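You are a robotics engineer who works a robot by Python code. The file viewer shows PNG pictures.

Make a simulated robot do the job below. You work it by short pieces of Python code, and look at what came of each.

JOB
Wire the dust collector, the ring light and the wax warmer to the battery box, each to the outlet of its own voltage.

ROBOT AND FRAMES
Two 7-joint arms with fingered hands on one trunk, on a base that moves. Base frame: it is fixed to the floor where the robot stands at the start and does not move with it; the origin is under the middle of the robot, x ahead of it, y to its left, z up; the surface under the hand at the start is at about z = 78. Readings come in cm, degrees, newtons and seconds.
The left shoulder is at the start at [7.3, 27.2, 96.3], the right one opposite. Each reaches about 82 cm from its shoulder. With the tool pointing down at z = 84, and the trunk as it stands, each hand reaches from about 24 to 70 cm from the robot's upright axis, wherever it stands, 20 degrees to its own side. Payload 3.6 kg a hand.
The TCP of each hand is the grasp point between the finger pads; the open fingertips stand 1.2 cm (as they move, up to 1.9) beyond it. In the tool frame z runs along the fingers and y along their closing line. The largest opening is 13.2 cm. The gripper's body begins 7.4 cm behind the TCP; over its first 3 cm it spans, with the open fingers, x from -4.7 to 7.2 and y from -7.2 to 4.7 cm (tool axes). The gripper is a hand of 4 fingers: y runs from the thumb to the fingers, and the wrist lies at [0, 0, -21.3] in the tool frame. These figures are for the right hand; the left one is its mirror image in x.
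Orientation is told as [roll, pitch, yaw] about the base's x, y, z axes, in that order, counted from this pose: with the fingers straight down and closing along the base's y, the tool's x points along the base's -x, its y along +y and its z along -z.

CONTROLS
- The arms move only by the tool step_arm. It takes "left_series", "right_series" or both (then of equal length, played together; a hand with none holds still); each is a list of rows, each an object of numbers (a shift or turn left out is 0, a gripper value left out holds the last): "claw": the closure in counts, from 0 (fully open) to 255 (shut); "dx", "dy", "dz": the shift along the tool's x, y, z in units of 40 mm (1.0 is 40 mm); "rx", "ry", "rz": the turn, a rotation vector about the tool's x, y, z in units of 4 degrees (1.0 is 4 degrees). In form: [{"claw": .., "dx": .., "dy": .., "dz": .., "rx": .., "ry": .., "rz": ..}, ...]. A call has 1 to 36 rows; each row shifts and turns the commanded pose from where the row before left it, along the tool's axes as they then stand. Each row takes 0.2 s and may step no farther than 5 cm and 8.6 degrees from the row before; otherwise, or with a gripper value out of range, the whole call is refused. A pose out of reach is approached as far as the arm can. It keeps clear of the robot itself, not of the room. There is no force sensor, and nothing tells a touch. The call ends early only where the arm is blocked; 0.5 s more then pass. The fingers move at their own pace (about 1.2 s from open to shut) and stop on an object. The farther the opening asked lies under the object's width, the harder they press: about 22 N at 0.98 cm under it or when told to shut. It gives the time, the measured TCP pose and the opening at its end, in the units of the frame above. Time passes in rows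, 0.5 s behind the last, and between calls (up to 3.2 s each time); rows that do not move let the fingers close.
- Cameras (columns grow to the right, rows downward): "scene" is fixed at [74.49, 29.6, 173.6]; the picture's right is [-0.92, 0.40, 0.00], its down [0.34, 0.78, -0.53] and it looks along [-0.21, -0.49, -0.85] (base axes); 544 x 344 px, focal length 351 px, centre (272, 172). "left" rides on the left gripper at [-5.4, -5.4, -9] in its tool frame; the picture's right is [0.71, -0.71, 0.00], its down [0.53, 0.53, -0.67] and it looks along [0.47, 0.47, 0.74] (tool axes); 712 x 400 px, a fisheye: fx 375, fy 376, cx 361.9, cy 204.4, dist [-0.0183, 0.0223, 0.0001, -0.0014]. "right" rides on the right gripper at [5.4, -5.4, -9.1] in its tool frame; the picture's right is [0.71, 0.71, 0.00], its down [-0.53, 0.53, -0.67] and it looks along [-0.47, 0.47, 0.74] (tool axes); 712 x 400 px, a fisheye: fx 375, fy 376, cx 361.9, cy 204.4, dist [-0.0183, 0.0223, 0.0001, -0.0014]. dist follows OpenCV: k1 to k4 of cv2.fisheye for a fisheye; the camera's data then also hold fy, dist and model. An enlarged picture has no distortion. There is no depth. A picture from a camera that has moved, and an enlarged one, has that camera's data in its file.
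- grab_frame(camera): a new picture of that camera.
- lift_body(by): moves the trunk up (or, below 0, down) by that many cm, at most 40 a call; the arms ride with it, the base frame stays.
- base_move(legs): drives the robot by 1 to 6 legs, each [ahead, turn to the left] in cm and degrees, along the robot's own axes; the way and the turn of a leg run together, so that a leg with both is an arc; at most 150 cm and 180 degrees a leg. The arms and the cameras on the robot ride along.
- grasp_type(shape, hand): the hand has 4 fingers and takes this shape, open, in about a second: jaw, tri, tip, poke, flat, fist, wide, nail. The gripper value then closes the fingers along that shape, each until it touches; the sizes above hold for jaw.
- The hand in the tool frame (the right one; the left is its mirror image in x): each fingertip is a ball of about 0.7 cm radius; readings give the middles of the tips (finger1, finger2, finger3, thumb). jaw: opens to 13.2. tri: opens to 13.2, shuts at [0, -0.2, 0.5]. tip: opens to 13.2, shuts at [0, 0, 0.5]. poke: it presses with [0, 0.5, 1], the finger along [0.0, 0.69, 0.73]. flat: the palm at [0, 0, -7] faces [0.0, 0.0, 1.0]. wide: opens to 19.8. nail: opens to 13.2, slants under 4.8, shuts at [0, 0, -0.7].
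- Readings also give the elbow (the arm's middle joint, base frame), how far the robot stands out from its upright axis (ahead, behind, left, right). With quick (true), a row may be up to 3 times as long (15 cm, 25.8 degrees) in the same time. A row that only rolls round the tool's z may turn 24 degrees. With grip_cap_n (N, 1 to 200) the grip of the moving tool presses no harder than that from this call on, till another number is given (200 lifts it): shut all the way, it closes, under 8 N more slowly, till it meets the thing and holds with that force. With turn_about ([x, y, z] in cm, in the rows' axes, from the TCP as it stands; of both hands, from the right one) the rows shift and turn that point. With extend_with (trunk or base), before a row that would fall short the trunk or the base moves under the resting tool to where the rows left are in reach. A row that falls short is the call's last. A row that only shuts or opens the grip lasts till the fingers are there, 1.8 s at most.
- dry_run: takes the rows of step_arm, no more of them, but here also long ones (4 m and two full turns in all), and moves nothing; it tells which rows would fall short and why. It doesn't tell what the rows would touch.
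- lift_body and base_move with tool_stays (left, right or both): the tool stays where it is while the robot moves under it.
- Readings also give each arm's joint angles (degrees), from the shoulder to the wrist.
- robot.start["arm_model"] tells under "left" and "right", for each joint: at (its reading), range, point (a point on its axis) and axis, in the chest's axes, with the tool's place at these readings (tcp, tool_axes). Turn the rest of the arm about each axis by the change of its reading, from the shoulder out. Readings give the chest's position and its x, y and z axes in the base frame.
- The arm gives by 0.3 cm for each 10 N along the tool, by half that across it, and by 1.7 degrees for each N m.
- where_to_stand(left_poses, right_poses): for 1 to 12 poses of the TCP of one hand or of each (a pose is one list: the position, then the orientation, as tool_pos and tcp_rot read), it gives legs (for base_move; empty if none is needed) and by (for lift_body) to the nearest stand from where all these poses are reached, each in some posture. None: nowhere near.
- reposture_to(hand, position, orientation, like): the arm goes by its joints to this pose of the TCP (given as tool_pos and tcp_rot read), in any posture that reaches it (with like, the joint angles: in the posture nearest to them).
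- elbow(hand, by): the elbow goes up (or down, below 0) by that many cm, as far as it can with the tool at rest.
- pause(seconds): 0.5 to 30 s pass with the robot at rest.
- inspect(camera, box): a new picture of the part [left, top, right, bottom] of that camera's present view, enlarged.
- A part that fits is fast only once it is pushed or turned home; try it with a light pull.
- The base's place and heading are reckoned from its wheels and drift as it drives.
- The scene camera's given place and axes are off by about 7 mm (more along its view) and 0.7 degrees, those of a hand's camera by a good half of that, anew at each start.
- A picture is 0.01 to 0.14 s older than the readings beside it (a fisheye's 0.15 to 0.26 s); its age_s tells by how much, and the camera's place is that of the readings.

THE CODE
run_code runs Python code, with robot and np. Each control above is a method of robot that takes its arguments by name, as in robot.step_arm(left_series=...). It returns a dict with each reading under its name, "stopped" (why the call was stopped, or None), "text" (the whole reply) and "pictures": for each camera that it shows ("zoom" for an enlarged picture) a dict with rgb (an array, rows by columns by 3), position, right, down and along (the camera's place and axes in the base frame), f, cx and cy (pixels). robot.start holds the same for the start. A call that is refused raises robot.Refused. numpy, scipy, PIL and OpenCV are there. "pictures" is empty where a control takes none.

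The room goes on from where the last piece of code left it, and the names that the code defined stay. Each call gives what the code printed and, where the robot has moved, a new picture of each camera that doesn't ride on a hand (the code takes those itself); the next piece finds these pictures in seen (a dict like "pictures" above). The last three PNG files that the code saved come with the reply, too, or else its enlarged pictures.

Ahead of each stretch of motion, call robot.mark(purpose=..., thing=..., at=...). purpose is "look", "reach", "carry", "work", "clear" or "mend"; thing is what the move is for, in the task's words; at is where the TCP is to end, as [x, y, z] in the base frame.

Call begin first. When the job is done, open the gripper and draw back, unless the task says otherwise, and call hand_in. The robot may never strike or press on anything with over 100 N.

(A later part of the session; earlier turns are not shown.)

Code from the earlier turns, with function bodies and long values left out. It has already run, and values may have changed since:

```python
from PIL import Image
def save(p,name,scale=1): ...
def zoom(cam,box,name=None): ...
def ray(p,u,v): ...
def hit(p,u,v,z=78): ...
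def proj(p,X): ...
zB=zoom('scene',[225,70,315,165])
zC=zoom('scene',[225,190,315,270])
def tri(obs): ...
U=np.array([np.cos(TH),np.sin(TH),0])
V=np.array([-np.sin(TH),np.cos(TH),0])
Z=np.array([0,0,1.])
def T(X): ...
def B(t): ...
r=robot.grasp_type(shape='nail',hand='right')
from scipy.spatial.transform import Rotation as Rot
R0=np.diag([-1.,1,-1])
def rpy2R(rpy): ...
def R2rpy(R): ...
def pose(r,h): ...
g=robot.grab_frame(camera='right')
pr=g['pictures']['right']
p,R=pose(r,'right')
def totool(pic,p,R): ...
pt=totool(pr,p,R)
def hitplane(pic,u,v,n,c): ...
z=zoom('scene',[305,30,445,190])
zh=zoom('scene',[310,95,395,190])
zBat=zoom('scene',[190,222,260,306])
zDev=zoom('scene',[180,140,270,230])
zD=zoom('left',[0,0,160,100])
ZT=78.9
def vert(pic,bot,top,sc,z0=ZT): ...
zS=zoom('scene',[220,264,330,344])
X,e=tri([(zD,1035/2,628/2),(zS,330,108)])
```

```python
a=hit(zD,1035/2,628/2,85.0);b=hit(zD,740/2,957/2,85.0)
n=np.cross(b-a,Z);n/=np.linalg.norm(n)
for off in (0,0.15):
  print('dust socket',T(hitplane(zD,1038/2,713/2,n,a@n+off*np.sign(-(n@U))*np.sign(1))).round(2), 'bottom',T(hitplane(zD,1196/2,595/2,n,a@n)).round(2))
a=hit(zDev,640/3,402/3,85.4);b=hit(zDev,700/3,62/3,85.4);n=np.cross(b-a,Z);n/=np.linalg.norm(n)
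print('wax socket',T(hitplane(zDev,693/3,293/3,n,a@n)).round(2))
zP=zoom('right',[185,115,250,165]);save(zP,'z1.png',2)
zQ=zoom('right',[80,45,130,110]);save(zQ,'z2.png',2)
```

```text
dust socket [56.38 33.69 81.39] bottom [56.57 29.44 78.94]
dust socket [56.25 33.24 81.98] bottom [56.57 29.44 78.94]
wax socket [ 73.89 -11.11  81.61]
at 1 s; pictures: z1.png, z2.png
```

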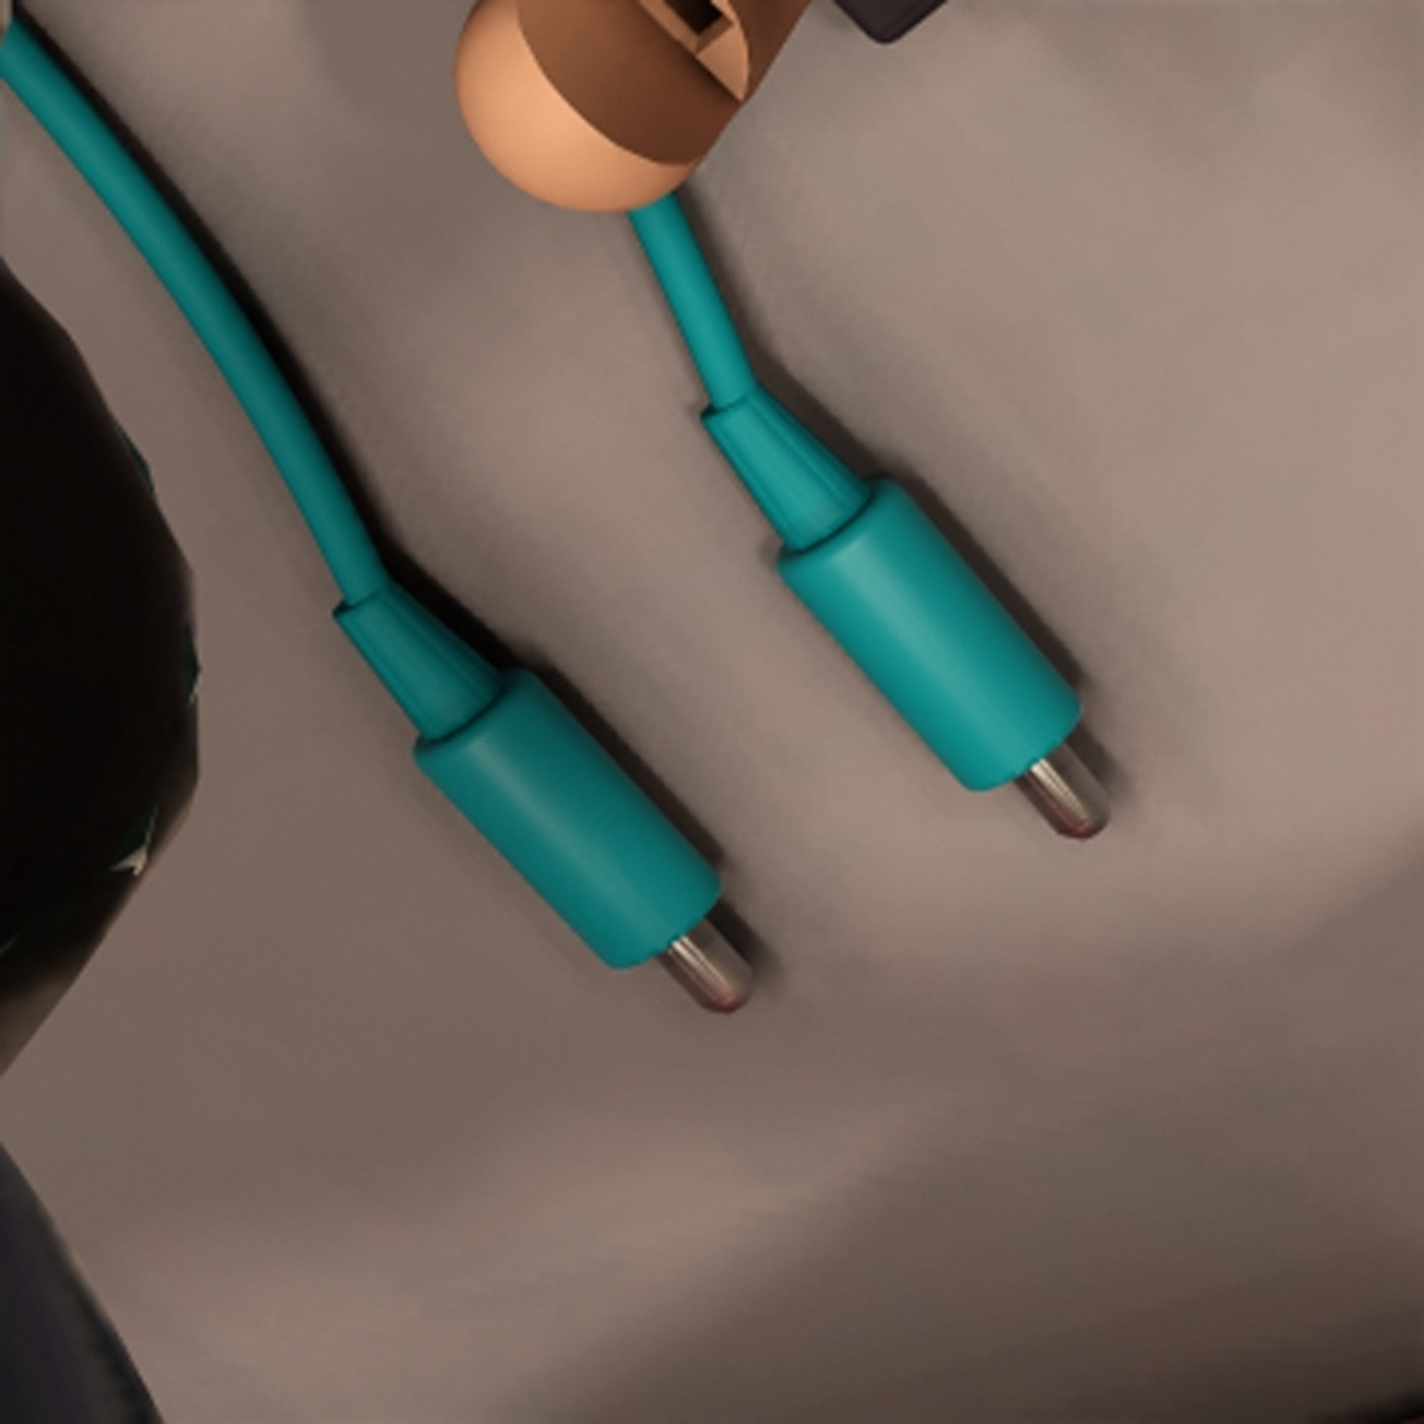

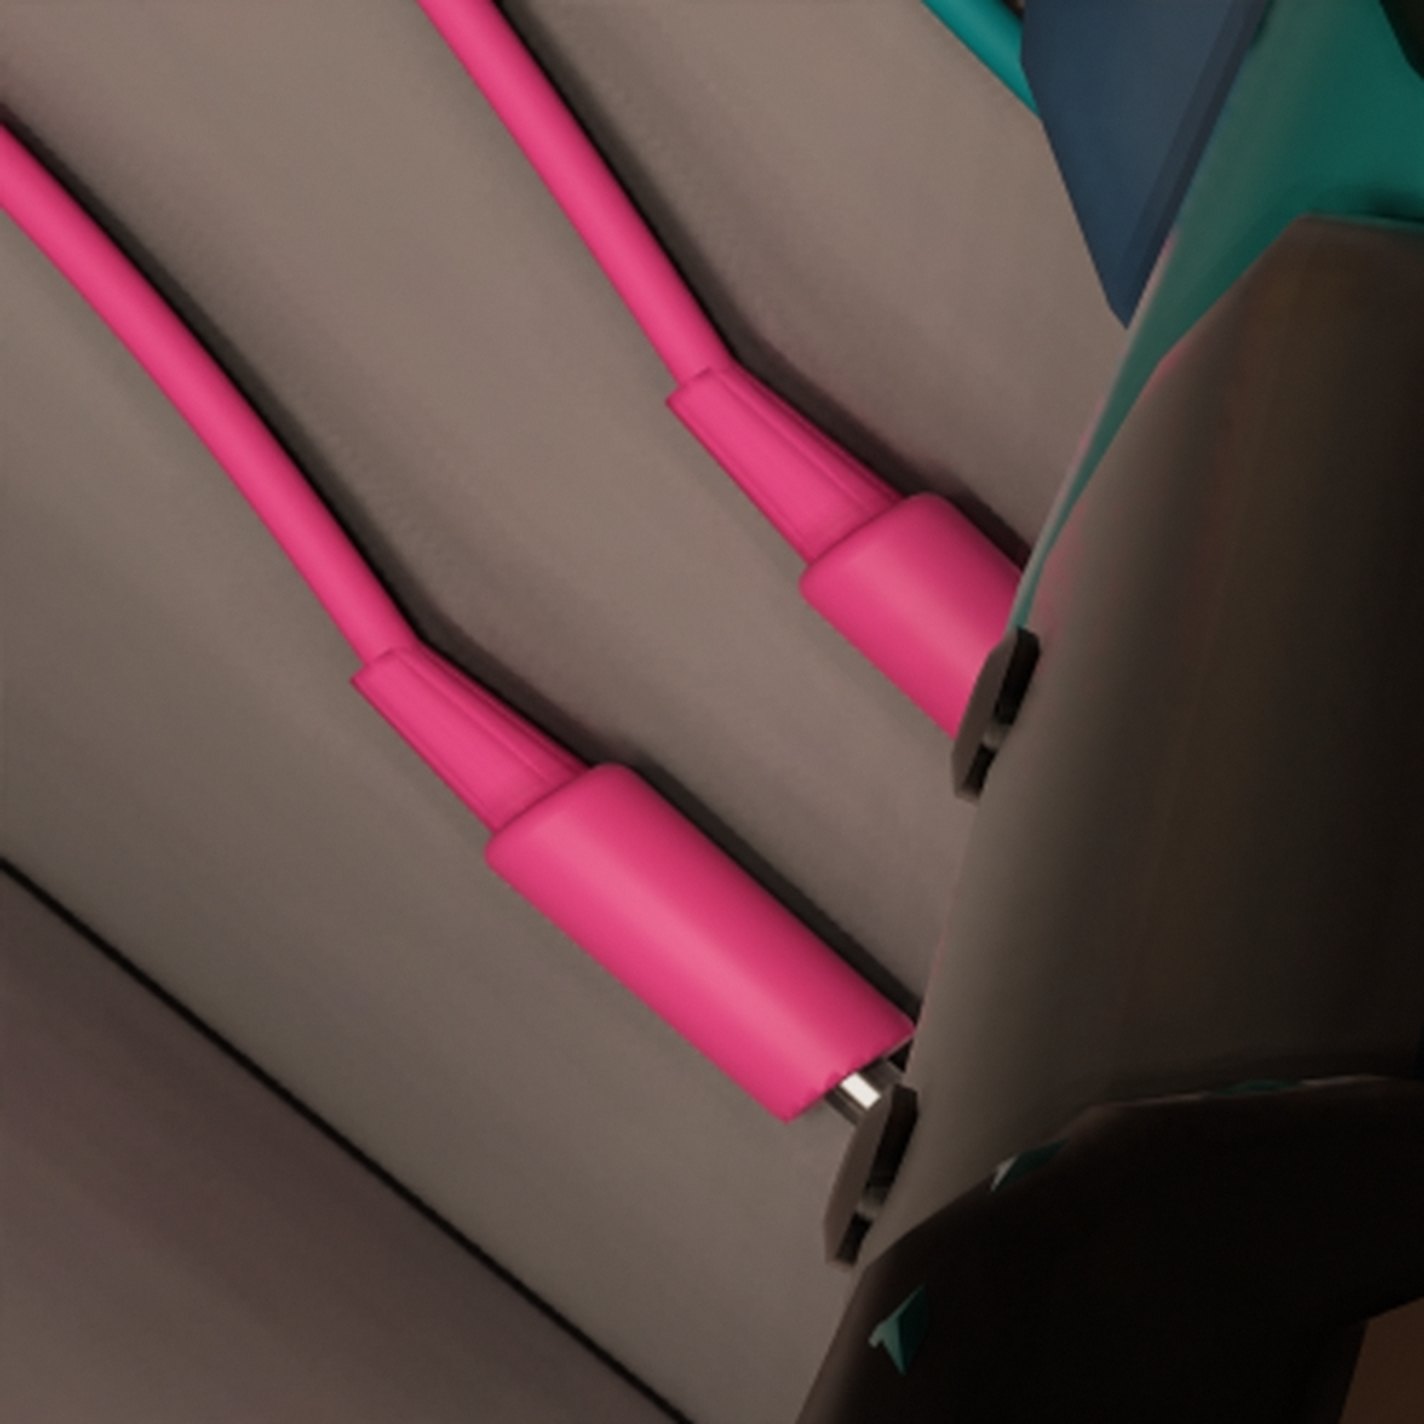

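```python
zz=79.55
def H(u,v,pic=zP): return hit(pic,u/2,v/2,zz)
for nm,pts in dict(A=[(738,1005),(667,918),(472,707),(360,598),(418,762),(525,668),(610,965),(720,887)],B=[(1095,830),(1025,745),(835,517),(730,402),(780,570),(892,478),(968,790),(1080,712)]).items():
    P=[H(*q) for q in pts]
    print(nm,'pin',np.linalg.norm(P[0]-P[1]).round(2),'body',np.linalg.norm(P[1]-P[2]).round(2),'tail',np.linalg.norm(P[2]-P[3]).round(2),'dia',np.linalg.norm(P[4]-P[5]).round(2),np.linalg.norm(P[6]-P[7]).round(2), 'front',T(P[1]).round(2),'head',np.degrees(np.arctan2(*(T(P[1])-T(P[2]))[1::-1])).round(1))
print('tail dia',np.linalg.norm(H(335,612)-H(385,580)),np.linalg.norm(H(428,738)-H(498,682)),'pin',np.linalg.norm(H(680,975)-H(730,935)),'cable',np.linalg.norm(H(278,478)-H(313,455)))
zc=zoom('scene',[170,45,260,145])
def length(pic,pts,sc):
    P=np.array([hit(pic,u/sc,v/sc,79.1) for u,v in pts]);return np.linalg.norm(np.diff(P,axis=0),axis=1).sum()
print('pink',length(zc,[(335,360),(352,320),(348,250),(332,190),(335,130),(360,97),(392,90),(425,105),(443,160),(445,250),(435,320),(413,355)],2))
print('teal',length(zc,[(480,580),(497,530),(492,430),(482,340),(490,275),(520,240),(555,228),(578,245),(586,320),(588,450),(580,535),(560,577)],2))
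zd=zoom('scene',[270,90,350,200])
print('purple',length(zd,[(452,130),(452,190),(480,330),(505,470),(545,575),(590,622),(635,634),(672,605),(678,530),(650,450),(590,330),(540,220),(521,165),(520,117)],2))
for n,(u,v) in dict(p1f=(1066,355),p1b=(1083,405),p2f=(1182,337),p2b=(1201,388),pk=(8,365)).items(): print(n,T(hit(zB,u/3,v/3,zz)).round(2))
for n,(u,v) in dict(pk1f=(332,412),pk1b=(334,375),pk2f=(410,405),pk2b=(411,370),trayTL=(587,273),trayTR=(737,252),trayBL=(632,535),handbase=(898,165),handbaseL=(793,165)).items(): print(n,T(hit(zc,u/2,v/2,zz)).round(2))
print('wall', [T(hit(zc,u/2,v/2,78.9)).round(1) for u,v in [(258,100),(238,600)]])
```

```text
A pin 0.97 body 2.33 tail 1.19 dia 1.48 1.42 front [ 76.73 -23.8   79.55] head 88.5
B pin 0.92 body 2.37 tail 1.17 dia 1.4 1.35 front [ 72.85 -23.69  79.55] head 87.9
tail dia 0.5857120715568208 0.920866592478868 pin 0.6840721993550306 cable 0.4053440417607818
pink 45.54189284415128
teal 52.01386158146298
purple 70.921322865429
p1f [ 45.39 -36.53  79.55]
p1b [ 45.14 -34.28  79.55]
p2f [ 41.44 -36.91  79.55]
p2b [ 41.17 -34.6   79.55]
pk [ 80.25 -39.86  79.55]
pk1f [ 84.33 -39.69  79.55]
pk1b [ 84.29 -42.31  79.55]
pk2f [ 80.29 -39.74  79.55]
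pk2b [ 80.26 -42.23  79.55]
trayTL [ 70.8  -48.39  79.55]
trayTR [ 62.6  -49.11  79.55]
trayBL [ 69.13 -29.71  79.55]
handbase [ 53.16 -55.    79.55]
handbaseL [ 59.03 -55.63  79.55]
wall [array([ 89.3, -65.1,  78.9]), array([ 88.8, -28.2,  78.9])]
at 1 s; pictures: 031_zoom.png, 032_zoom.png
```

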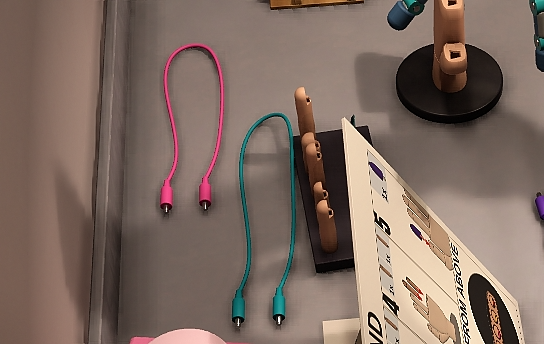

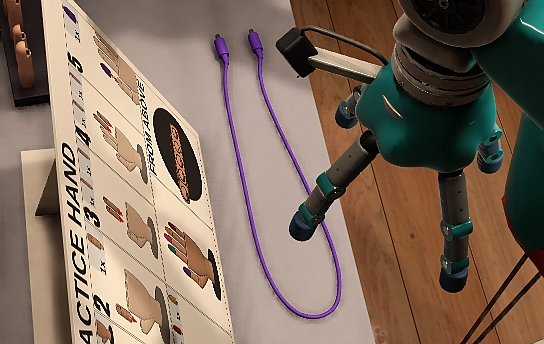

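```python
import cv2
AM=robot.start['arm_model']
def rotm(a,t):
    a=np.asarray(a,float);a=a/np.linalg.norm(a);K=np.array([[0,-a[2],a[1]],[a[2],0,-a[0]],[-a[1],a[0],0]]);return np.eye(3)+np.sin(t)*K+(1-np.cos(t))*K@K
def fk(h,q,cp,cR):
    m=AM[h];R=cR.copy();t=np.array(cp,float);pts=[];axs=[]
    for i in range(7):
        p=np.array(m['point'][i]);a=np.array(m['axis'][i]);pts.append(R@p+t);axs.append(R@a)
        Ri=rotm(a,np.radians(q[i]-m['at'][i]));t=t+R@(p-Ri@p);R=R@Ri
    return R@np.array(m['tcp'])+t,R@np.array(m['tool_axes']).T,np.array(pts),np.array(axs)
def chest(r): return np.array(r['chest position']),np.array(r['chest axes']).T
cp,cR=chest(r)
for h in('left','right'):
    P,Rr,pts,axs=fk(h,r[h+'_joint angles'],cp,cR);print(h,P.round(2),R2rpy(Rr).round(1),r[h+'_tool_pos'],pts.round(1).tolist(),r[h+'_elbow'])
z=zoom('scene',[305,30,445,190]);im=cv2.resize(z['rgb'],None,fx=3,fy=3,interpolation=cv2.INTER_CUBIC)
def dot(im,pic,X,sc,c=(255,255,0),rad=None):
    q=proj(pic,X)*sc
    if not np.all(np.abs(q)<1e5): return
    cv2.circle(im,(int(q[0]),int(q[1])),3,c,-1)
    if rad: cv2.circle(im,(int(q[0]),int(q[1])),int(rad*pic['f']*sc/((X-pic['position'])@pic['along'])),c,1)
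P,Rr,pts,axs=fk('left',r['left_joint angles'],cp,cR)
P,Rr=pose(r,'left');W=P-21.3*Rr[:,2]
for k in(-4.5,0,4.5): dot(im,z,W+k*axs[5],3,rad=3.3)
for t in(.25,.5,.75,1): dot(im,z,W+t*(pts[3]-W),3,(255,0,0),rad=3.8)
for tt in r['left_fingertips']: dot(im,z,P+Rr@np.array(tt),3,rad=.7)
dot(im,z,P+Rr@np.array([-5.4,-5.4,-9]),3,(0,255,0),rad=1.8)
dot(im,z,P+Rr@np.array([-6.3,-6.3,-10.5]),3,(0,255,255),rad=1.8)
dot(im,z,P+Rr@np.array([0,0,-9.5]),3,(255,0,255),rad=4.5)
dot(im,z,P+Rr@np.array([0,0,-15]),3,(255,0,255),rad=3.2)
Image.fromarray(im).save('z1.png')
zb=zoom('scene',[330,180,480,330]);save(zb,'z2.png',2)
save(zoom('scene',[300,0,544,150]),'z3.png',2)
```

```text
left [ 41.55  -4.71 111.  ] [-0.1 -0.  -0. ] [41.58, -4.68, 110.78] [[5.7, 21.4, 93.0], [7.3, 27.1, 96.3], [13.3, 24.6, 103.1], [26.9, 15.8, 118.1], [32.4, 10.5, 123.9], [41.5, -4.7, 132.3], [41.5, -4.7, 126.8]] [26.81, 16.06, 118.37]
right [ 39.87 -44.29 108.96] [-0.  0. -0.] [39.93, -44.23, 108.66] [[5.7, -21.5, 93.0], [6.8, -27.1, 96.6], [8.5, -34.3, 102.3], [15.0, -49.9, 116.5], [23.0, -49.8, 122.0], [39.9, -44.3, 130.2], [39.9, -44.3, 124.8]] [15.27, -50.0, 116.48]
at 1 s; pictures: z1.png, z2.png, z3.png
```

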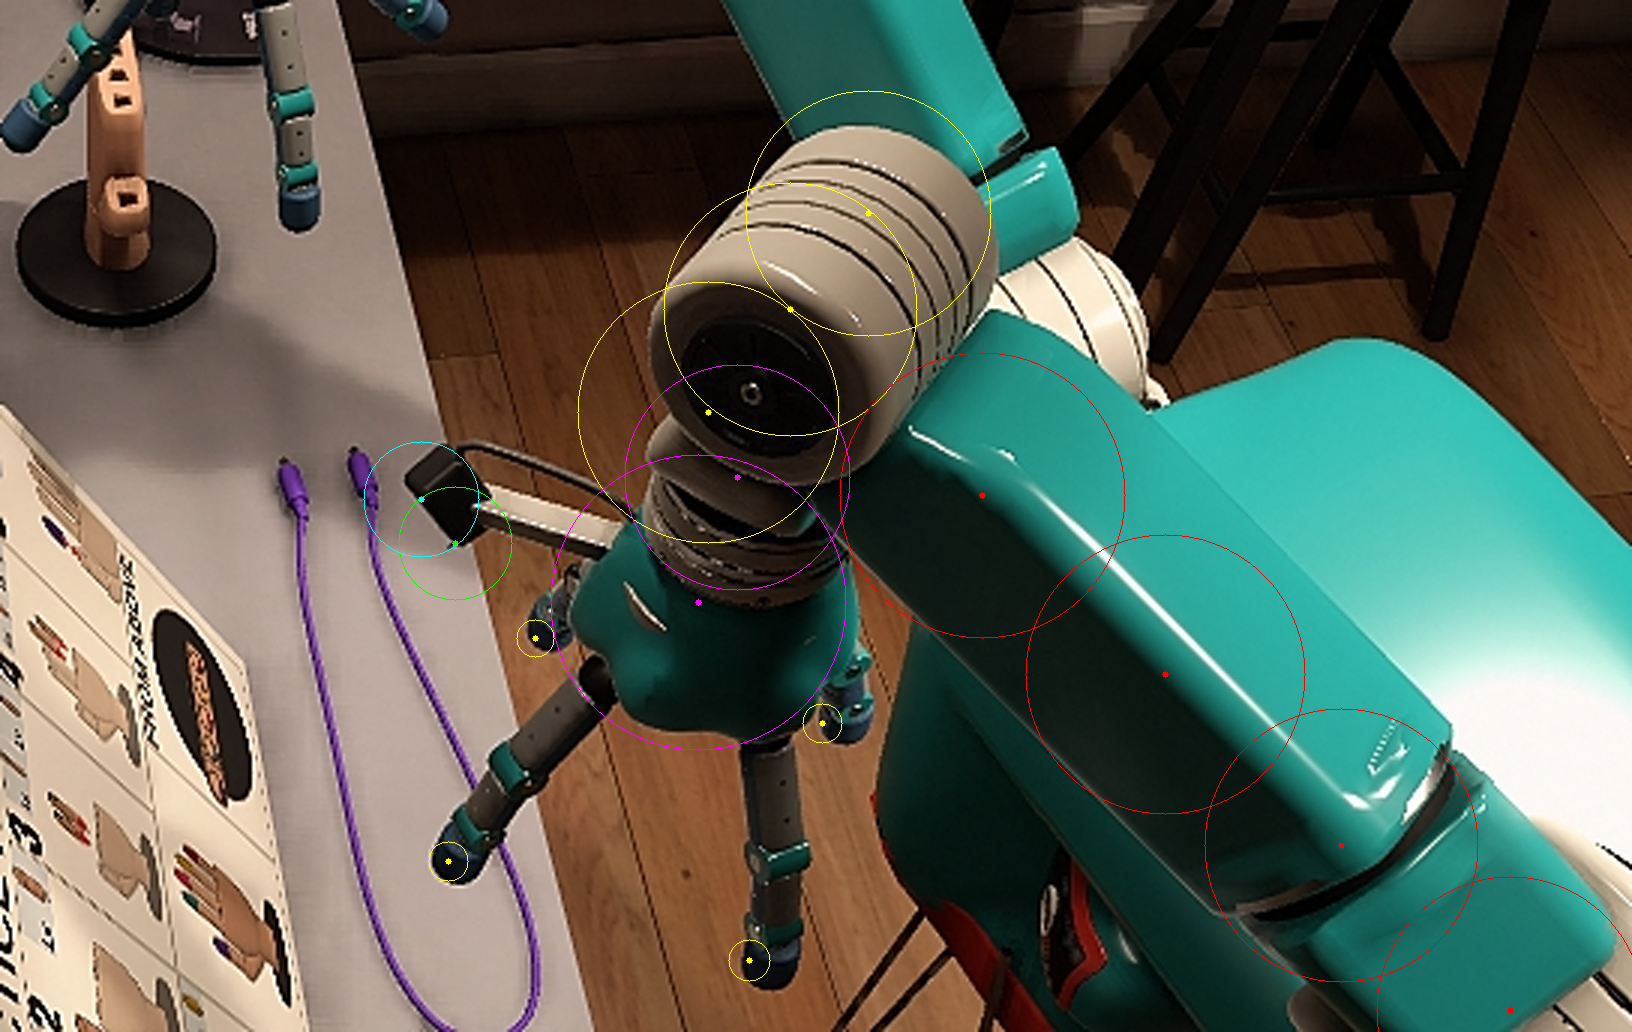

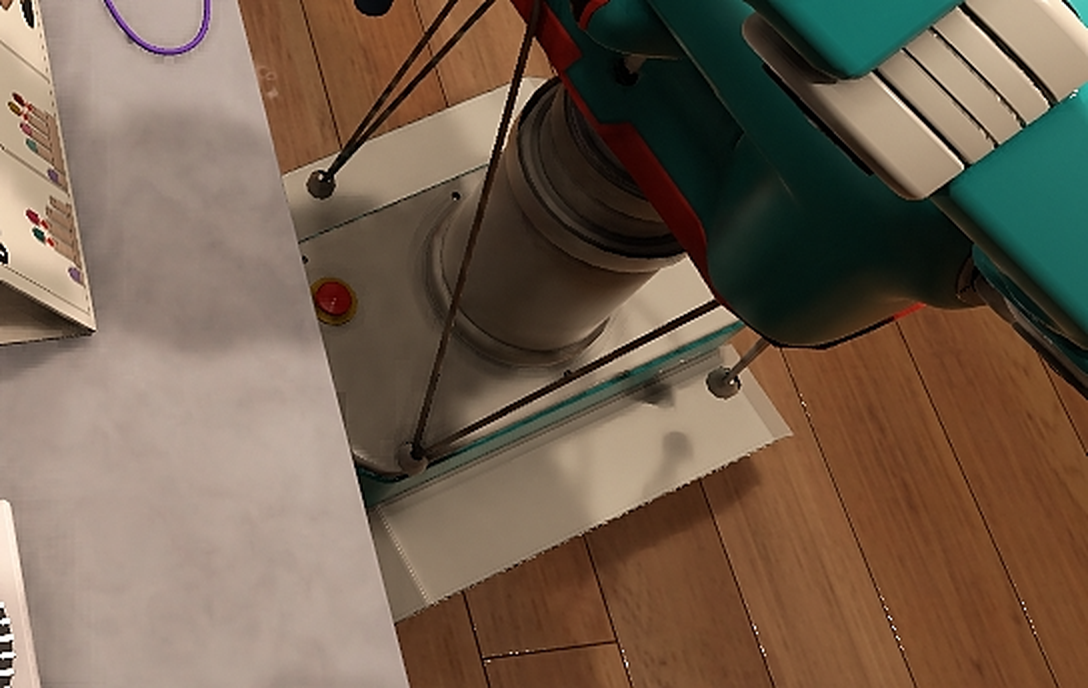

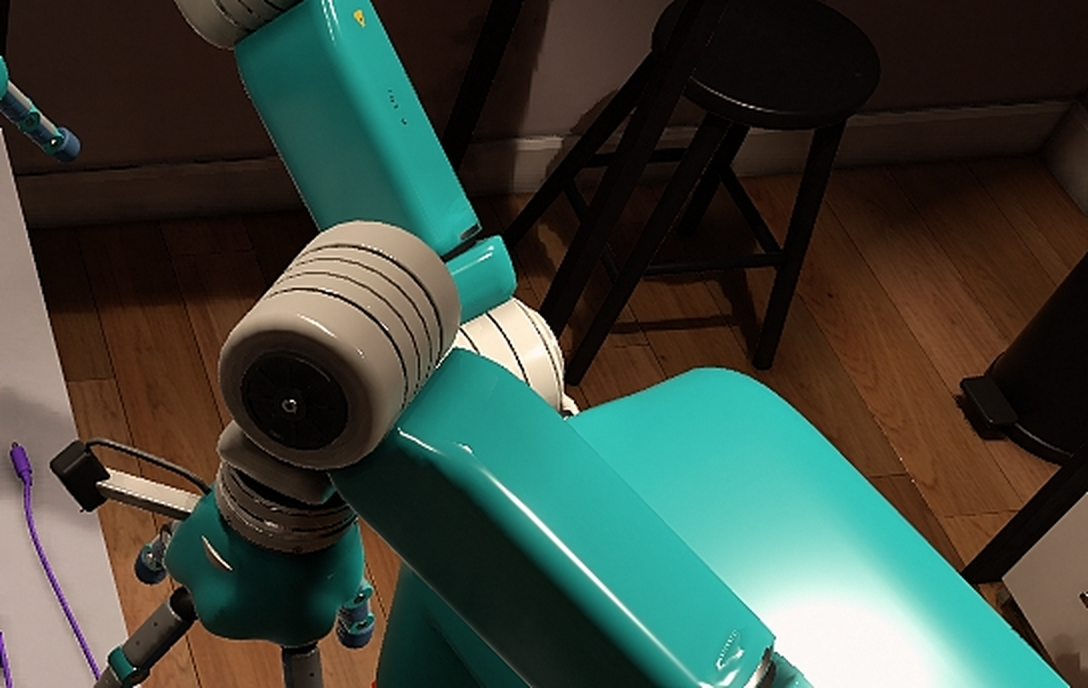

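```python
for zz_ in (5,12,20): print(zz_,hit(zb,792/2,435/2,zz_).round(1),hit(zb,428/2,604/2,zz_).round(1),hit(zb,530/2,77/2,zz_).round(1))
zw=zoom('scene',[140,0,230,70]);save(zw,'z1.png',2)
from scipy.optimize import least_squares
MT=np.array([U,V,Z])   # base->table
def sd_box(P,lo,hi):
    c=(np.array(lo)+hi)/2;e=(np.array(hi)-lo)/2;d=np.abs(P-c)-e
    return np.linalg.norm(np.maximum(d,0),axis=1)+np.minimum(d.max(1),0)
def sd_cyl(P,c,rad,z0,z1):
    d=np.c_[np.hypot(P[:,0]-c[0],P[:,1]-c[1])-rad,np.abs(P[:,2]-(z0+z1)/2)-(z1-z0)/2]
    return np.linalg.norm(np.maximum(d,0),axis=1)+np.minimum(d.max(1),0)
def sd_tri2(Q,A):
    ds=[];ins=np.ones(len(Q),bool)
    for i in range(3):
        a,b=np.array(A[i]),np.array(A[(i+1)%3]);e=b-a;t=np.clip((Q-a)@e/(e@e),0,1);ds.append(np.linalg.norm(Q-a-np.outer(t,e),axis=1))
        ins&=(e[0]*(Q[:,1]-a[1])-e[1]*(Q[:,0]-a[0]))>0
    return np.where(ins,0,np.min(ds,0))
ENV=dict(zt=78.9)
def sdf(P):
    o={}
    a=np.array([49.4,79.1]);b=np.array([64.5,105.]);e=(b-a)/np.linalg.norm(b-a);n=np.array([e[1],-e[0]]);Q=P[:,[0,2]]-a
    o['poster']=sd_box(np.c_[Q@e,P[:,1],Q@n],[0,-23.4,-.2],[np.linalg.norm(b-a),18.9,.2])
    dt=sd_tri2(P[:,[0,2]],[(49.6,79),(67.5,79),(61.2,99)])
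    o['strutR']=np.hypot(dt,np.maximum(np.abs(P[:,1]+14.7)-.15,0));o['strutL']=np.hypot(dt,np.maximum(np.abs(P[:,1]-10.6)-.15,0))
    o['table']=sd_box(P,[35.5,-130,74],[90,47,78.9])
    o['plate']=sd_box(P,[49.4,-23.4,78],[68.6,18.9,79.2])
    o['bat']=sd_box(P,[72.7,11.2,78],[85.7,29.2,85.3])
    o['ringb']=sd_box(P,[75.3,-1.8,78],[88,7.9,85.3])
    o['ring']=sd_box(P,[82.6,-3.5,85],[85.2,9.5,108])
    Rw=rotm(Z,np.radians(-10));o['wax']=sd_box((P-[73.9,-10.9,0])@Rw,[0,-5.4,78],[13,5.4,85.3])
    o['pot']=sd_cyl(P,(80.6,-12),4.4,85,90)
    o['dust']=sd_box(P,[56.3,29.4,78],[68.9,43.5,85.3])
    o['wall']=np.minimum(90.3-P[:,0],sd_box(P,[89,-130,78],[92,47,87]))
    o['tray']=sd_box(P,[61,-49,78],[70,-29,80.1])
    o['pfing']=sd_box(P,[66.6,-47.5,78],[69.0,-30.3,89])
    o['phand']=sd_box(P,[50.5,-60,78],[56,-49,95])
    return o
S2=np.sqrt(.5)
def handsph(h,a=1.6):
    sx=1 if h=='right' else -1
    kn=np.interp(a,[1.2,2,3,5,7.3],[4.1,4.3,4.7,5.5,6.3]);kz=np.interp(a,[1.2,7.3],[-3.5,-4.35])
    pl=np.array([(a,.5),(a,-1.4),(kn,kz),(3.4,-8)]);pp=[]
    for i,k in zip(range(3),(2,4,3)):
        for t in np.linspace(0,1,k,endpoint=False): pp.append(pl[i]*(1-t)+pl[i+1]*t)
    S=[(d[0]*rr,d[1]*rr,zz,.72) for d in((1,0),(0,1),(-1,0),(0,-1)) for rr,zz in pp]
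    S+=[(d[0]*2.6,d[1]*2.6,-9,2.0) for d in((1,0),(0,1),(-1,0),(0,-1))]
    S+=[(0,0,-11,3.7),(0,0,-14.5,3.2),(0,0,-18,3.2),(sx*6.,-6,-10.1,1.7),(sx*4.2,-4.2,-10.4,1.0)]
    return np.array(S)
def Rplug(h,head,lean=0,pitch=0):
    """tool axes (table frame): plug heading, lean (wrist to the plug's left +), pitch (wrist forward +)"""
    f=np.array([-S2,S2,0]) if h=='right' else np.array([S2,S2,0])
    dn=np.array([0,0,1.]);l=np.cross(-dn,f)
    Mt=np.c_[f,l,-dn]
    return rotm(Z,np.radians(head))@rotm([1,0,0],-np.radians(lean))@rotm([0,1,0],np.radians(pitch))@Mt.T
def clear(h,P,R,a=1.6,arm=None,skip=('table',)):
    S=handsph(h,a);X=P+S[:,:3]@R.T;rad=S[:,3];lab=['fing']*36+['palm']*7+['cam']*2
    if arm is not None:
        pts,axs=arm;W=P-21.3*R[:,2];E=pts[3];Sh=pts[1]
        ex=[W+k*axs[5] for k in(-1.3,1.3)]+[W+t*(E-W) for t in np.linspace(.1,1,10)]+[E+t*(Sh-E) for t in(.0,.25,.5,.75)]
        X=np.r_[X,ex];rad=np.r_[rad,[3.4]*2,[3.8]*10,[5]*4];lab+=['wrist']*2+['fore']*10+['upper']*4
    out=[]
    for k,d in sdf(X).items():
        if k in skip: continue
        d=d-rad
        for L in set(lab):
            m=np.array([x==L for x in lab]);out.append((round(float(d[m].min()),1),k,L))
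    return sorted(out)
SOCK=dict(dust=(np.array([56.3,33.7,81.9]),2),ring=(np.array([75.3,3,81.9]),0),wax=(np.array([73.9,-11.1,81.9]),-10),b1=(np.array([72.7,13.5,81.9]),0),b2=(np.array([72.7,17.9,81.9]),0),b3=(np.array([72.7,22.3,81.9]),0),b4=(np.array([72.7,26.7,81.9]),0))
for n,(X,hd) in SOCK.items():
    for lean in(-15,0,15,30,45):
        R=Rplug('right',hd,lean,0);f=rotm(Z,np.radians(hd))[:,0]
        P=X-f*5.3-R[:,2]*.5
        print(n,lean,clear('right',P,R)[:4])
```

```text
5 [-26.4  21.7   5. ] [17.5 20.9  5. ] [-25.7 -24.6   5. ]
12 [-22.2  22.   12. ] [19.9 21.2 12. ] [-21.5 -22.3  12. ]
20 [-17.5  22.4  20. ] [22.6 21.6 20. ] [-16.8 -19.7  20. ]
dust -15 [(1.5, 'dust', 'fing'), (4.3, 'dust', 'palm'), (8.7, 'poster', 'palm'), (9.7, 'poster', 'fing')]
dust 0 [(1.6, 'dust', 'fing'), (5.0, 'dust', 'palm'), (11.0, 'poster', 'fing'), (11.2, 'poster', 'palm')]
dust 15 [(1.7, 'dust', 'fing'), (4.4, 'dust', 'palm'), (12.2, 'poster', 'fing'), (12.4, 'dust', 'cam')]
dust 30 [(1.8, 'dust', 'fing'), (3.4, 'dust', 'palm'), (11.9, 'dust', 'cam'), (12.9, 'poster', 'fing')]
dust 45 [(1.8, 'dust', 'fing'), (2.2, 'dust', 'palm'), (11.3, 'dust', 'cam'), (13.1, 'poster', 'fing')]
ring -15 [(1.6, 'ringb', 'fing'), (1.7, 'plate', 'fing'), (2.0, 'poster', 'cam'), (4.0, 'poster', 'palm')]
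ring 0 [(1.7, 'ringb', 'fing'), (1.8, 'poster', 'cam'), (2.0, 'plate', 'fing'), (3.7, 'poster', 'palm')]
ring 15 [(1.6, 'ringb', 'fing'), (1.7, 'plate', 'fing'), (2.0, 'poster', 'cam'), (3.0, 'strutL', 'cam')]
ring 30 [(0.5, 'strutL', 'cam'), (1.4, 'plate', 'fing'), (1.6, 'ringb', 'fing'), (1.9, 'strutL', 'palm')]
ring 45 [(-1.7, 'strutL', 'cam'), (0.2, 'bat', 'palm'), (0.7, 'bat', 'fing'), (1.1, 'strutL', 'fing')]
wax -15 [(0.1, 'strutR', 'fing'), (0.2, 'strutR', 'palm'), (0.6, 'poster', 'cam'), (1.4, 'strutR', 'cam')]
wax 0 [(0.8, 'poster', 'cam'), (1.2, 'strutR', 'fing'), (1.7, 'wax', 'fing'), (2.0, 'plate', 'fing')]
wax 15 [(1.4, 'poster', 'cam'), (1.6, 'wax', 'fing'), (1.7, 'plate', 'fing'), (2.4, 'strutR', 'fing')]
wax 30 [(1.4, 'plate', 'fing'), (1.6, 'wax', 'fing'), (2.3, 'poster', 'cam'), (3.0, 'strutR', 'fing')]
wax 45 [(1.2, 'plate', 'fing'), (1.6, 'wax', 'fing'), (2.0, 'ringb', 'palm'), (2.7, 'wax', 'palm')]
b1 -15 [(-1.7, 'strutL', 'cam'), (-0.7, 'strutL', 'fing'), (-0.2, 'poster', 'cam'), (0.0, 'strutL', 'palm')]
b1 0 [(-0.7, 'strutL', 'fing'), (-0.4, 'poster', 'cam'), (0.1, 'strutL', 'palm'), (1.1, 'strutL', 'cam')]
b1 15 [(-0.2, 'poster', 'cam'), (0.2, 'strutL', 'fing'), (1.6, 'bat', 'fing'), (1.7, 'plate', 'fing')]
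b1 30 [(0.3, 'poster', 'cam'), (1.1, 'strutL', 'fing'), (1.4, 'plate', 'fing'), (1.6, 'bat', 'fing')]
b1 45 [(1.2, 'plate', 'fing'), (1.2, 'strutL', 'fing'), (1.6, 'bat', 'fing'), (1.8, 'poster', 'cam')]
b2 -15 [(-0.2, 'poster', 'cam'), (1.3, 'strutL', 'palm'), (1.6, 'bat', 'fing'), (1.7, 'plate', 'fing')]
b2 0 [(-0.4, 'poster', 'cam'), (1.4, 'poster', 'palm'), (1.7, 'bat', 'fing'), (2.0, 'plate', 'fing')]
b2 15 [(0.6, 'poster', 'cam'), (1.6, 'bat', 'fing'), (1.7, 'plate', 'fing'), (3.0, 'poster', 'palm')]
b2 30 [(1.4, 'plate', 'fing'), (1.6, 'bat', 'fing'), (3.0, 'poster', 'cam'), (3.2, 'bat', 'palm')]
b2 45 [(1.2, 'plate', 'fing'), (1.6, 'bat', 'fing'), (2.0, 'bat', 'palm'), (2.0, 'dust', 'palm')]
b3 -15 [(-0.1, 'poster', 'cam'), (1.6, 'bat', 'fing'), (1.7, 'poster', 'palm'), (2.6, 'plate', 'fing')]
b3 0 [(1.7, 'bat', 'fing'), (1.9, 'poster', 'cam'), (2.5, 'poster', 'palm'), (2.8, 'plate', 'fing')]
b3 15 [(1.6, 'bat', 'fing'), (2.5, 'dust', 'fing'), (3.1, 'plate', 'fing'), (4.0, 'dust', 'palm')]
b3 30 [(1.2, 'dust', 'fing'), (1.6, 'bat', 'fing'), (2.0, 'dust', 'palm'), (3.2, 'bat', 'palm')]
b3 45 [(-0.4, 'dust', 'fing'), (0.0, 'dust', 'palm'), (1.6, 'bat', 'fing'), (2.2, 'bat', 'palm')]
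b4 -15 [(0.6, 'dust', 'fing'), (1.6, 'bat', 'fing'), (2.6, 'poster', 'palm'), (3.6, 'poster', 'cam')]
b4 0 [(-0.5, 'dust', 'fing'), (1.7, 'bat', 'fing'), (4.2, 'dust', 'palm'), (5.0, 'bat', 'palm')]
b4 15 [(-1.4, 'dust', 'fing'), (1.9, 'bat', 'fing'), (3.3, 'dust', 'palm'), (4.6, 'bat', 'palm')]
b4 30 [(-2.1, 'dust', 'fing'), (1.9, 'dust', 'palm'), (2.1, 'bat', 'fing'), (4.1, 'dust', 'cam')]
b4 45 [(-3.0, 'dust', 'fing'), (0.0, 'dust', 'palm'), (2.1, 'bat', 'fing'), (2.4, 'dust', 'cam')]
at 1 s; pictures: z1.png
```

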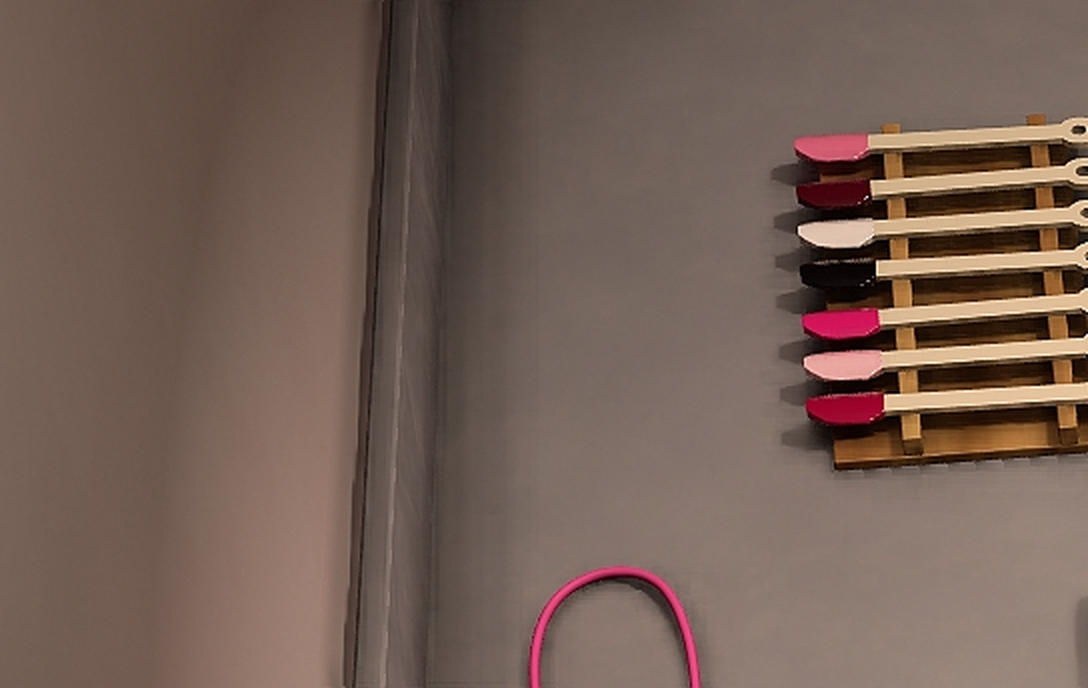

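```python
def jac(P,pts,axs): return np.r_[np.cross(axs,P-pts).T,axs.T*20]
def ik(h,P,R,cp,cR,q0,iters=60,obj=None):
    q=np.array(q0,float);lo,hi=np.array(AM[h]['range']).T
    for it in range(iters):
        p,Rr,pts,axs=fk(h,q,cp,cR);e=np.r_[P-p,20*Rot.from_matrix(R@Rr.T).as_rotvec()]
        if np.linalg.norm(e)<.01 and (obj is None or it>iters-5): break
        J=jac(p,pts,axs);dq=J.T@np.linalg.solve(J@J.T+.5*np.eye(6),e)
        if obj is not None and it<iters-10:
            nv=np.linalg.svd(J)[2][-1];dq=dq+nv*(nv@obj(q,pts,axs))
        m=np.abs(dq).max()
        if m>.3:dq*=.3/m
        q=np.clip(q+np.degrees(dq),lo,hi)
    return q,np.linalg.norm(e)
def selfmotion(h,P,R,cp,cR,q0,step=5,n=60):
    lo,hi=np.array(AM[h]['range']).T;out=[np.array(q0)]
    for sg in(1,-1):
        q=np.array(q0);prev=None
        for i in range(n):
            p,Rr,pts,axs=fk(h,q,cp,cR);nv=np.linalg.svd(jac(p,pts,axs))[2][-1]
            if prev is None: nv=nv*sg*np.sign(nv[2])
            elif nv@prev<0: nv=-nv
            prev=nv;q2=q+nv*step
            if (q2<lo).any() or (q2>hi).any(): break
            q,e=ik(h,P,R,cp,cR,q2,8)
            if e>.1: break
            out.append(q) if sg>0 else out.insert(0,q)
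    return out
def stance(u,v,head,zc,pitch=0,x=0):
    Rz=rotm(Z,np.radians(head));return np.array([u,v,zc])+Rz@[x,0,0],Rz@rotm([0,1,0],np.radians(pitch))
rng=np.random.default_rng(0)
def allik(h,P,R,cp,cR,n=14):
    lo,hi=np.array(AM[h]['range']).T;sol=[]
    for i in range(n):
        q,e=ik(h,P,R,cp,cR,rng.uniform(lo*.8+hi*.2,hi*.8+lo*.2),50)
        if e<.05 and not any(np.abs(q-x).max()<8 for x in sol): sol+=selfmotion(h,P,R,cp,cR,q,8,40)
    return sol
def armclear(h,P,R,q,cp,cR):
    p,Rr,pts,axs=fk(h,q,cp,cR);W=P-21.3*R[:,2];E=pts[3];Sh=pts[1]
    X=np.array([W+k*axs[5] for k in(-1.3,1.3)]+[W+t*(E-W) for t in np.linspace(.1,1,10)]+[E+t*(Sh-E) for t in(.0,.25,.5,.75)]);rad=np.r_[[3.4]*2,[3.8]*10,[5]*4]
    return min((d-rad).min() for d in sdf(X).values()),E
def sockpose(h,n,lean,pitch=0,back=5.3):
    X,hd=SOCK[n];R=Rplug(h,hd,lean,pitch);f=rotm(Z,np.radians(hd))[:,0];return X-f*back-R[:,2]*.5,R
def report(h,P,R,st,name):
    sol=allik(h,P,R,*st)
    for br in(1,-1):
        ss=[(armclear(h,P,R,q,*st),q) for q in sol if q[5]*br>0]
        if ss:
            (c,E),q=max(ss,key=lambda x:x[0][0]);print(' ',name,br,round(c,1),q.round(0),E.round(0),'j7 rng',round(min(x[1][6] for x in ss)),round(max(x[1][6] for x in ss)))
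import time;t0=time.time()
for h,st_ in(('left',(7,8,-90,125)),('left',(7,8,-90,137)),('right',(7,-5,90,125)),('right',(7,-5,90,137))):
    st=stance(*st_);print(h,st_)
    for n,lean in(('wax',25),('ring',15),('b1',42),('b2',28)):
        report(h,*sockpose(h,n,lean),st,n)
print(time.time()-t0)
```

```text
left (7, 8, -90, 125)
  wax 1 1.4 [-38.  98. -32.  99.  27.   7.  98.] [ 66.   9. 128.] j7 rng 54 171
  wax -1 1.4 [ -39.   98.  -30.   99. -158.   -7.  -78.] [ 66.   9. 128.] j7 rng -126 10
  ring 1 1.1 [133. 116. 136.  97.  70.  16.  59.] [ 65.   8. 131.] j7 rng 56 103
  ring -1 -0.7 [-64.  53.  24. 103.  79. -44.  13.] [ 57.  29. 119.] j7 rng -105 13
  b1 1 3.4 [114. 143. 145.  78.  52.  54.  55.] [ 61.  21. 125.] j7 rng 46 55
  b1 -1 6.5 [-65.  22.  38.  87. 116. -54. -51.] [ 44.  35. 113.] j7 rng -134 -45
  b2 1 3.9 [-63.  89. -49.  93.  72.  47.  45.] [ 65.  18. 128.] j7 rng 41 45
  b2 -1 5.6 [-47.   7.  71.  93.  74. -85. -39.] [ 39.  30. 104.] j7 rng -135 -36
left (7, 8, -90, 137)
  wax 1 1.4 [  1.  81. -78.  78.  55.  14.  69.] [ 66.   5. 130.] j7 rng 54 172
  wax -1 1.0 [-21.  74. -40.  77. 145. -11. -36.] [ 65.  11. 127.] j7 rng -93 -7
  ring 1 1.2 [-22.  83. -62.  83.  63.   9.  63.] [ 66.  11. 131.] j7 rng 50 171
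  ring -1 1.1 [-35.  78. -41.  82. 162.  -5. -45.] [ 65.  15. 131.] j7 rng -91 6
  b1 1 5.7 [-52.  31.  17.  59. -39.  48. 102.] [ 49.  30. 121.] j7 rng 50 115
  b1 -1 5.7 [-52.  31.  18.  59. 140. -48. -77.] [ 49.  30. 120.] j7 rng -130 -65
  b2 1 5.9 [-59.  39.   7.  67. -41.  34. 112.] [ 52.  31. 125.] j7 rng 47 127
  b2 -1 5.9 [-59.  39.   8.  67. 137. -35. -67.] [ 51.  31. 125.] j7 rng -133 -53
right (7, -5, 90, 125)
  wax 1 1.4 [ -11.  104.  -74.  102.  -77.   30. -138.] [ 66.  -4. 130.] j7 rng -172 140
  wax -1 1.4 [-13. 104. -72. 102. 103. -30.  42.] [ 66.  -4. 130.] j7 rng -81 45
  ring 1 1.1 [  68.   99. -147.   99.  -73.   25. -143.] [ 66.   3. 131.] j7 rng -172 144
  ring -1 1.1 [  68.   99. -146.   99.  107.  -25.   37.] [ 66.   3. 131.] j7 rng -83 43
  b1 1 5.1 [ 69.  24. 144.  71.  50.  62. 159.] [ 44.  27. 115.] j7 rng -146 159
  b1 -1 5.1 [  70.   26.  147.   71. -135.  -60.  -19.] [ 45.  27. 116.] j7 rng -31 -19
  b2 1 5.4 [ 74.  26. 145.  77.  61.  56. 149.] [ 44.  28. 118.] j7 rng -150 160
  b2 -1 3.1 [  74.   73. -144.   77.  131.  -50.   34.] [ 61.  16. 127.] j7 rng 30 46
right (7, -5, 90, 137)
  wax 1 1.4 [  -1.   82.  -84.   79.  -77.   30. -140.] [ 66.  -3. 130.] j7 rng -171 172
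  wax -1 1.4 [  0.  82. -86.  79. 104. -29.  40.] [ 66.  -3. 130.] j7 rng -63 42
  ring 1 1.1 [  27.   81. -109.   79.  -70.   23. -145.] [ 65.   4. 131.] j7 rng -170 150
  ring -1 1.1 [  28.   81. -110.   79.  110.  -23.   35.] [ 65.   4. 131.] j7 rng -67 40
  b1 1 1.9 [  46.   46. -145.   33.  -26.   65. -161.] [ 54.  17. 121.] j7 rng -163 -151
  b1 -1 2.7 [  45.   27.  143.   33. -126.  -70.   -3.] [ 49.  18. 118.] j7 rng -6 29
  b2 1 4.2 [ 53.  25. 145.  48.  65.  59. 165.] [ 47.  22. 120.] j7 rng -163 171
  b2 -1 4.2 [  53.   25.  145.   48. -114.  -59.  -15.] [ 47.  22. 120.] j7 rng -18 35
13.711382627487183
at 1 s; pictures: none, as the robot has not moved
```

```python
zr=zoom('scene',[300,0,544,150])
for n,(u,v) in dict(wall1=(40,228),wall2=(1040,155),stool1=(572,383),stool2=(764,366),stool3=(510,245),stool4=(688,232),pole=(535,335),bin=(975,420),legX=(970,578)).items():
    X=hit(zr,u/2,v/2,0);print(n,X.round(0),T(X).round(0))
for z_ in (60,100,140): print('pole top',z_,T(hit(zr,705/2,0,z_)).round(0),T(hit(zr,508/2,0,z_)).round(0))
save(zoom('scene',[424,20,544,344]),'z1.png',2)
save(zoom('left',[540,270,712,400]),'z2.png',1.5)
```

```text
wall1 [ -36. -156.    0.] [  12. -160.    0.]
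wall2 [-203. -105.    0.] [-163. -160.    0.]
stool1 [-95. -91.   0.] [ -64. -115.    0.]
stool2 [-125.  -83.    0.] [ -95. -116.    0.]
stool3 [-105. -122.    0.] [ -64. -147.    0.]
stool4 [-134. -113.    0.] [ -95. -147.    0.]
pole [ -96. -102.    0.] [ -61. -126.    0.]
bin [-146.  -61.    0.] [-122. -101.    0.]
legX [-123.  -37.    0.] [-107.  -72.    0.]
pole top 60 [ -59. -120.   60.] [ -35. -123.   60.]
pole top 100 [-16. -60. 100.] [ -1. -62. 100.]
pole top 140 [ 27.  -0. 140.] [ 34.  -1. 140.]
at 1 s; pictures: z1.png, z2.png
```

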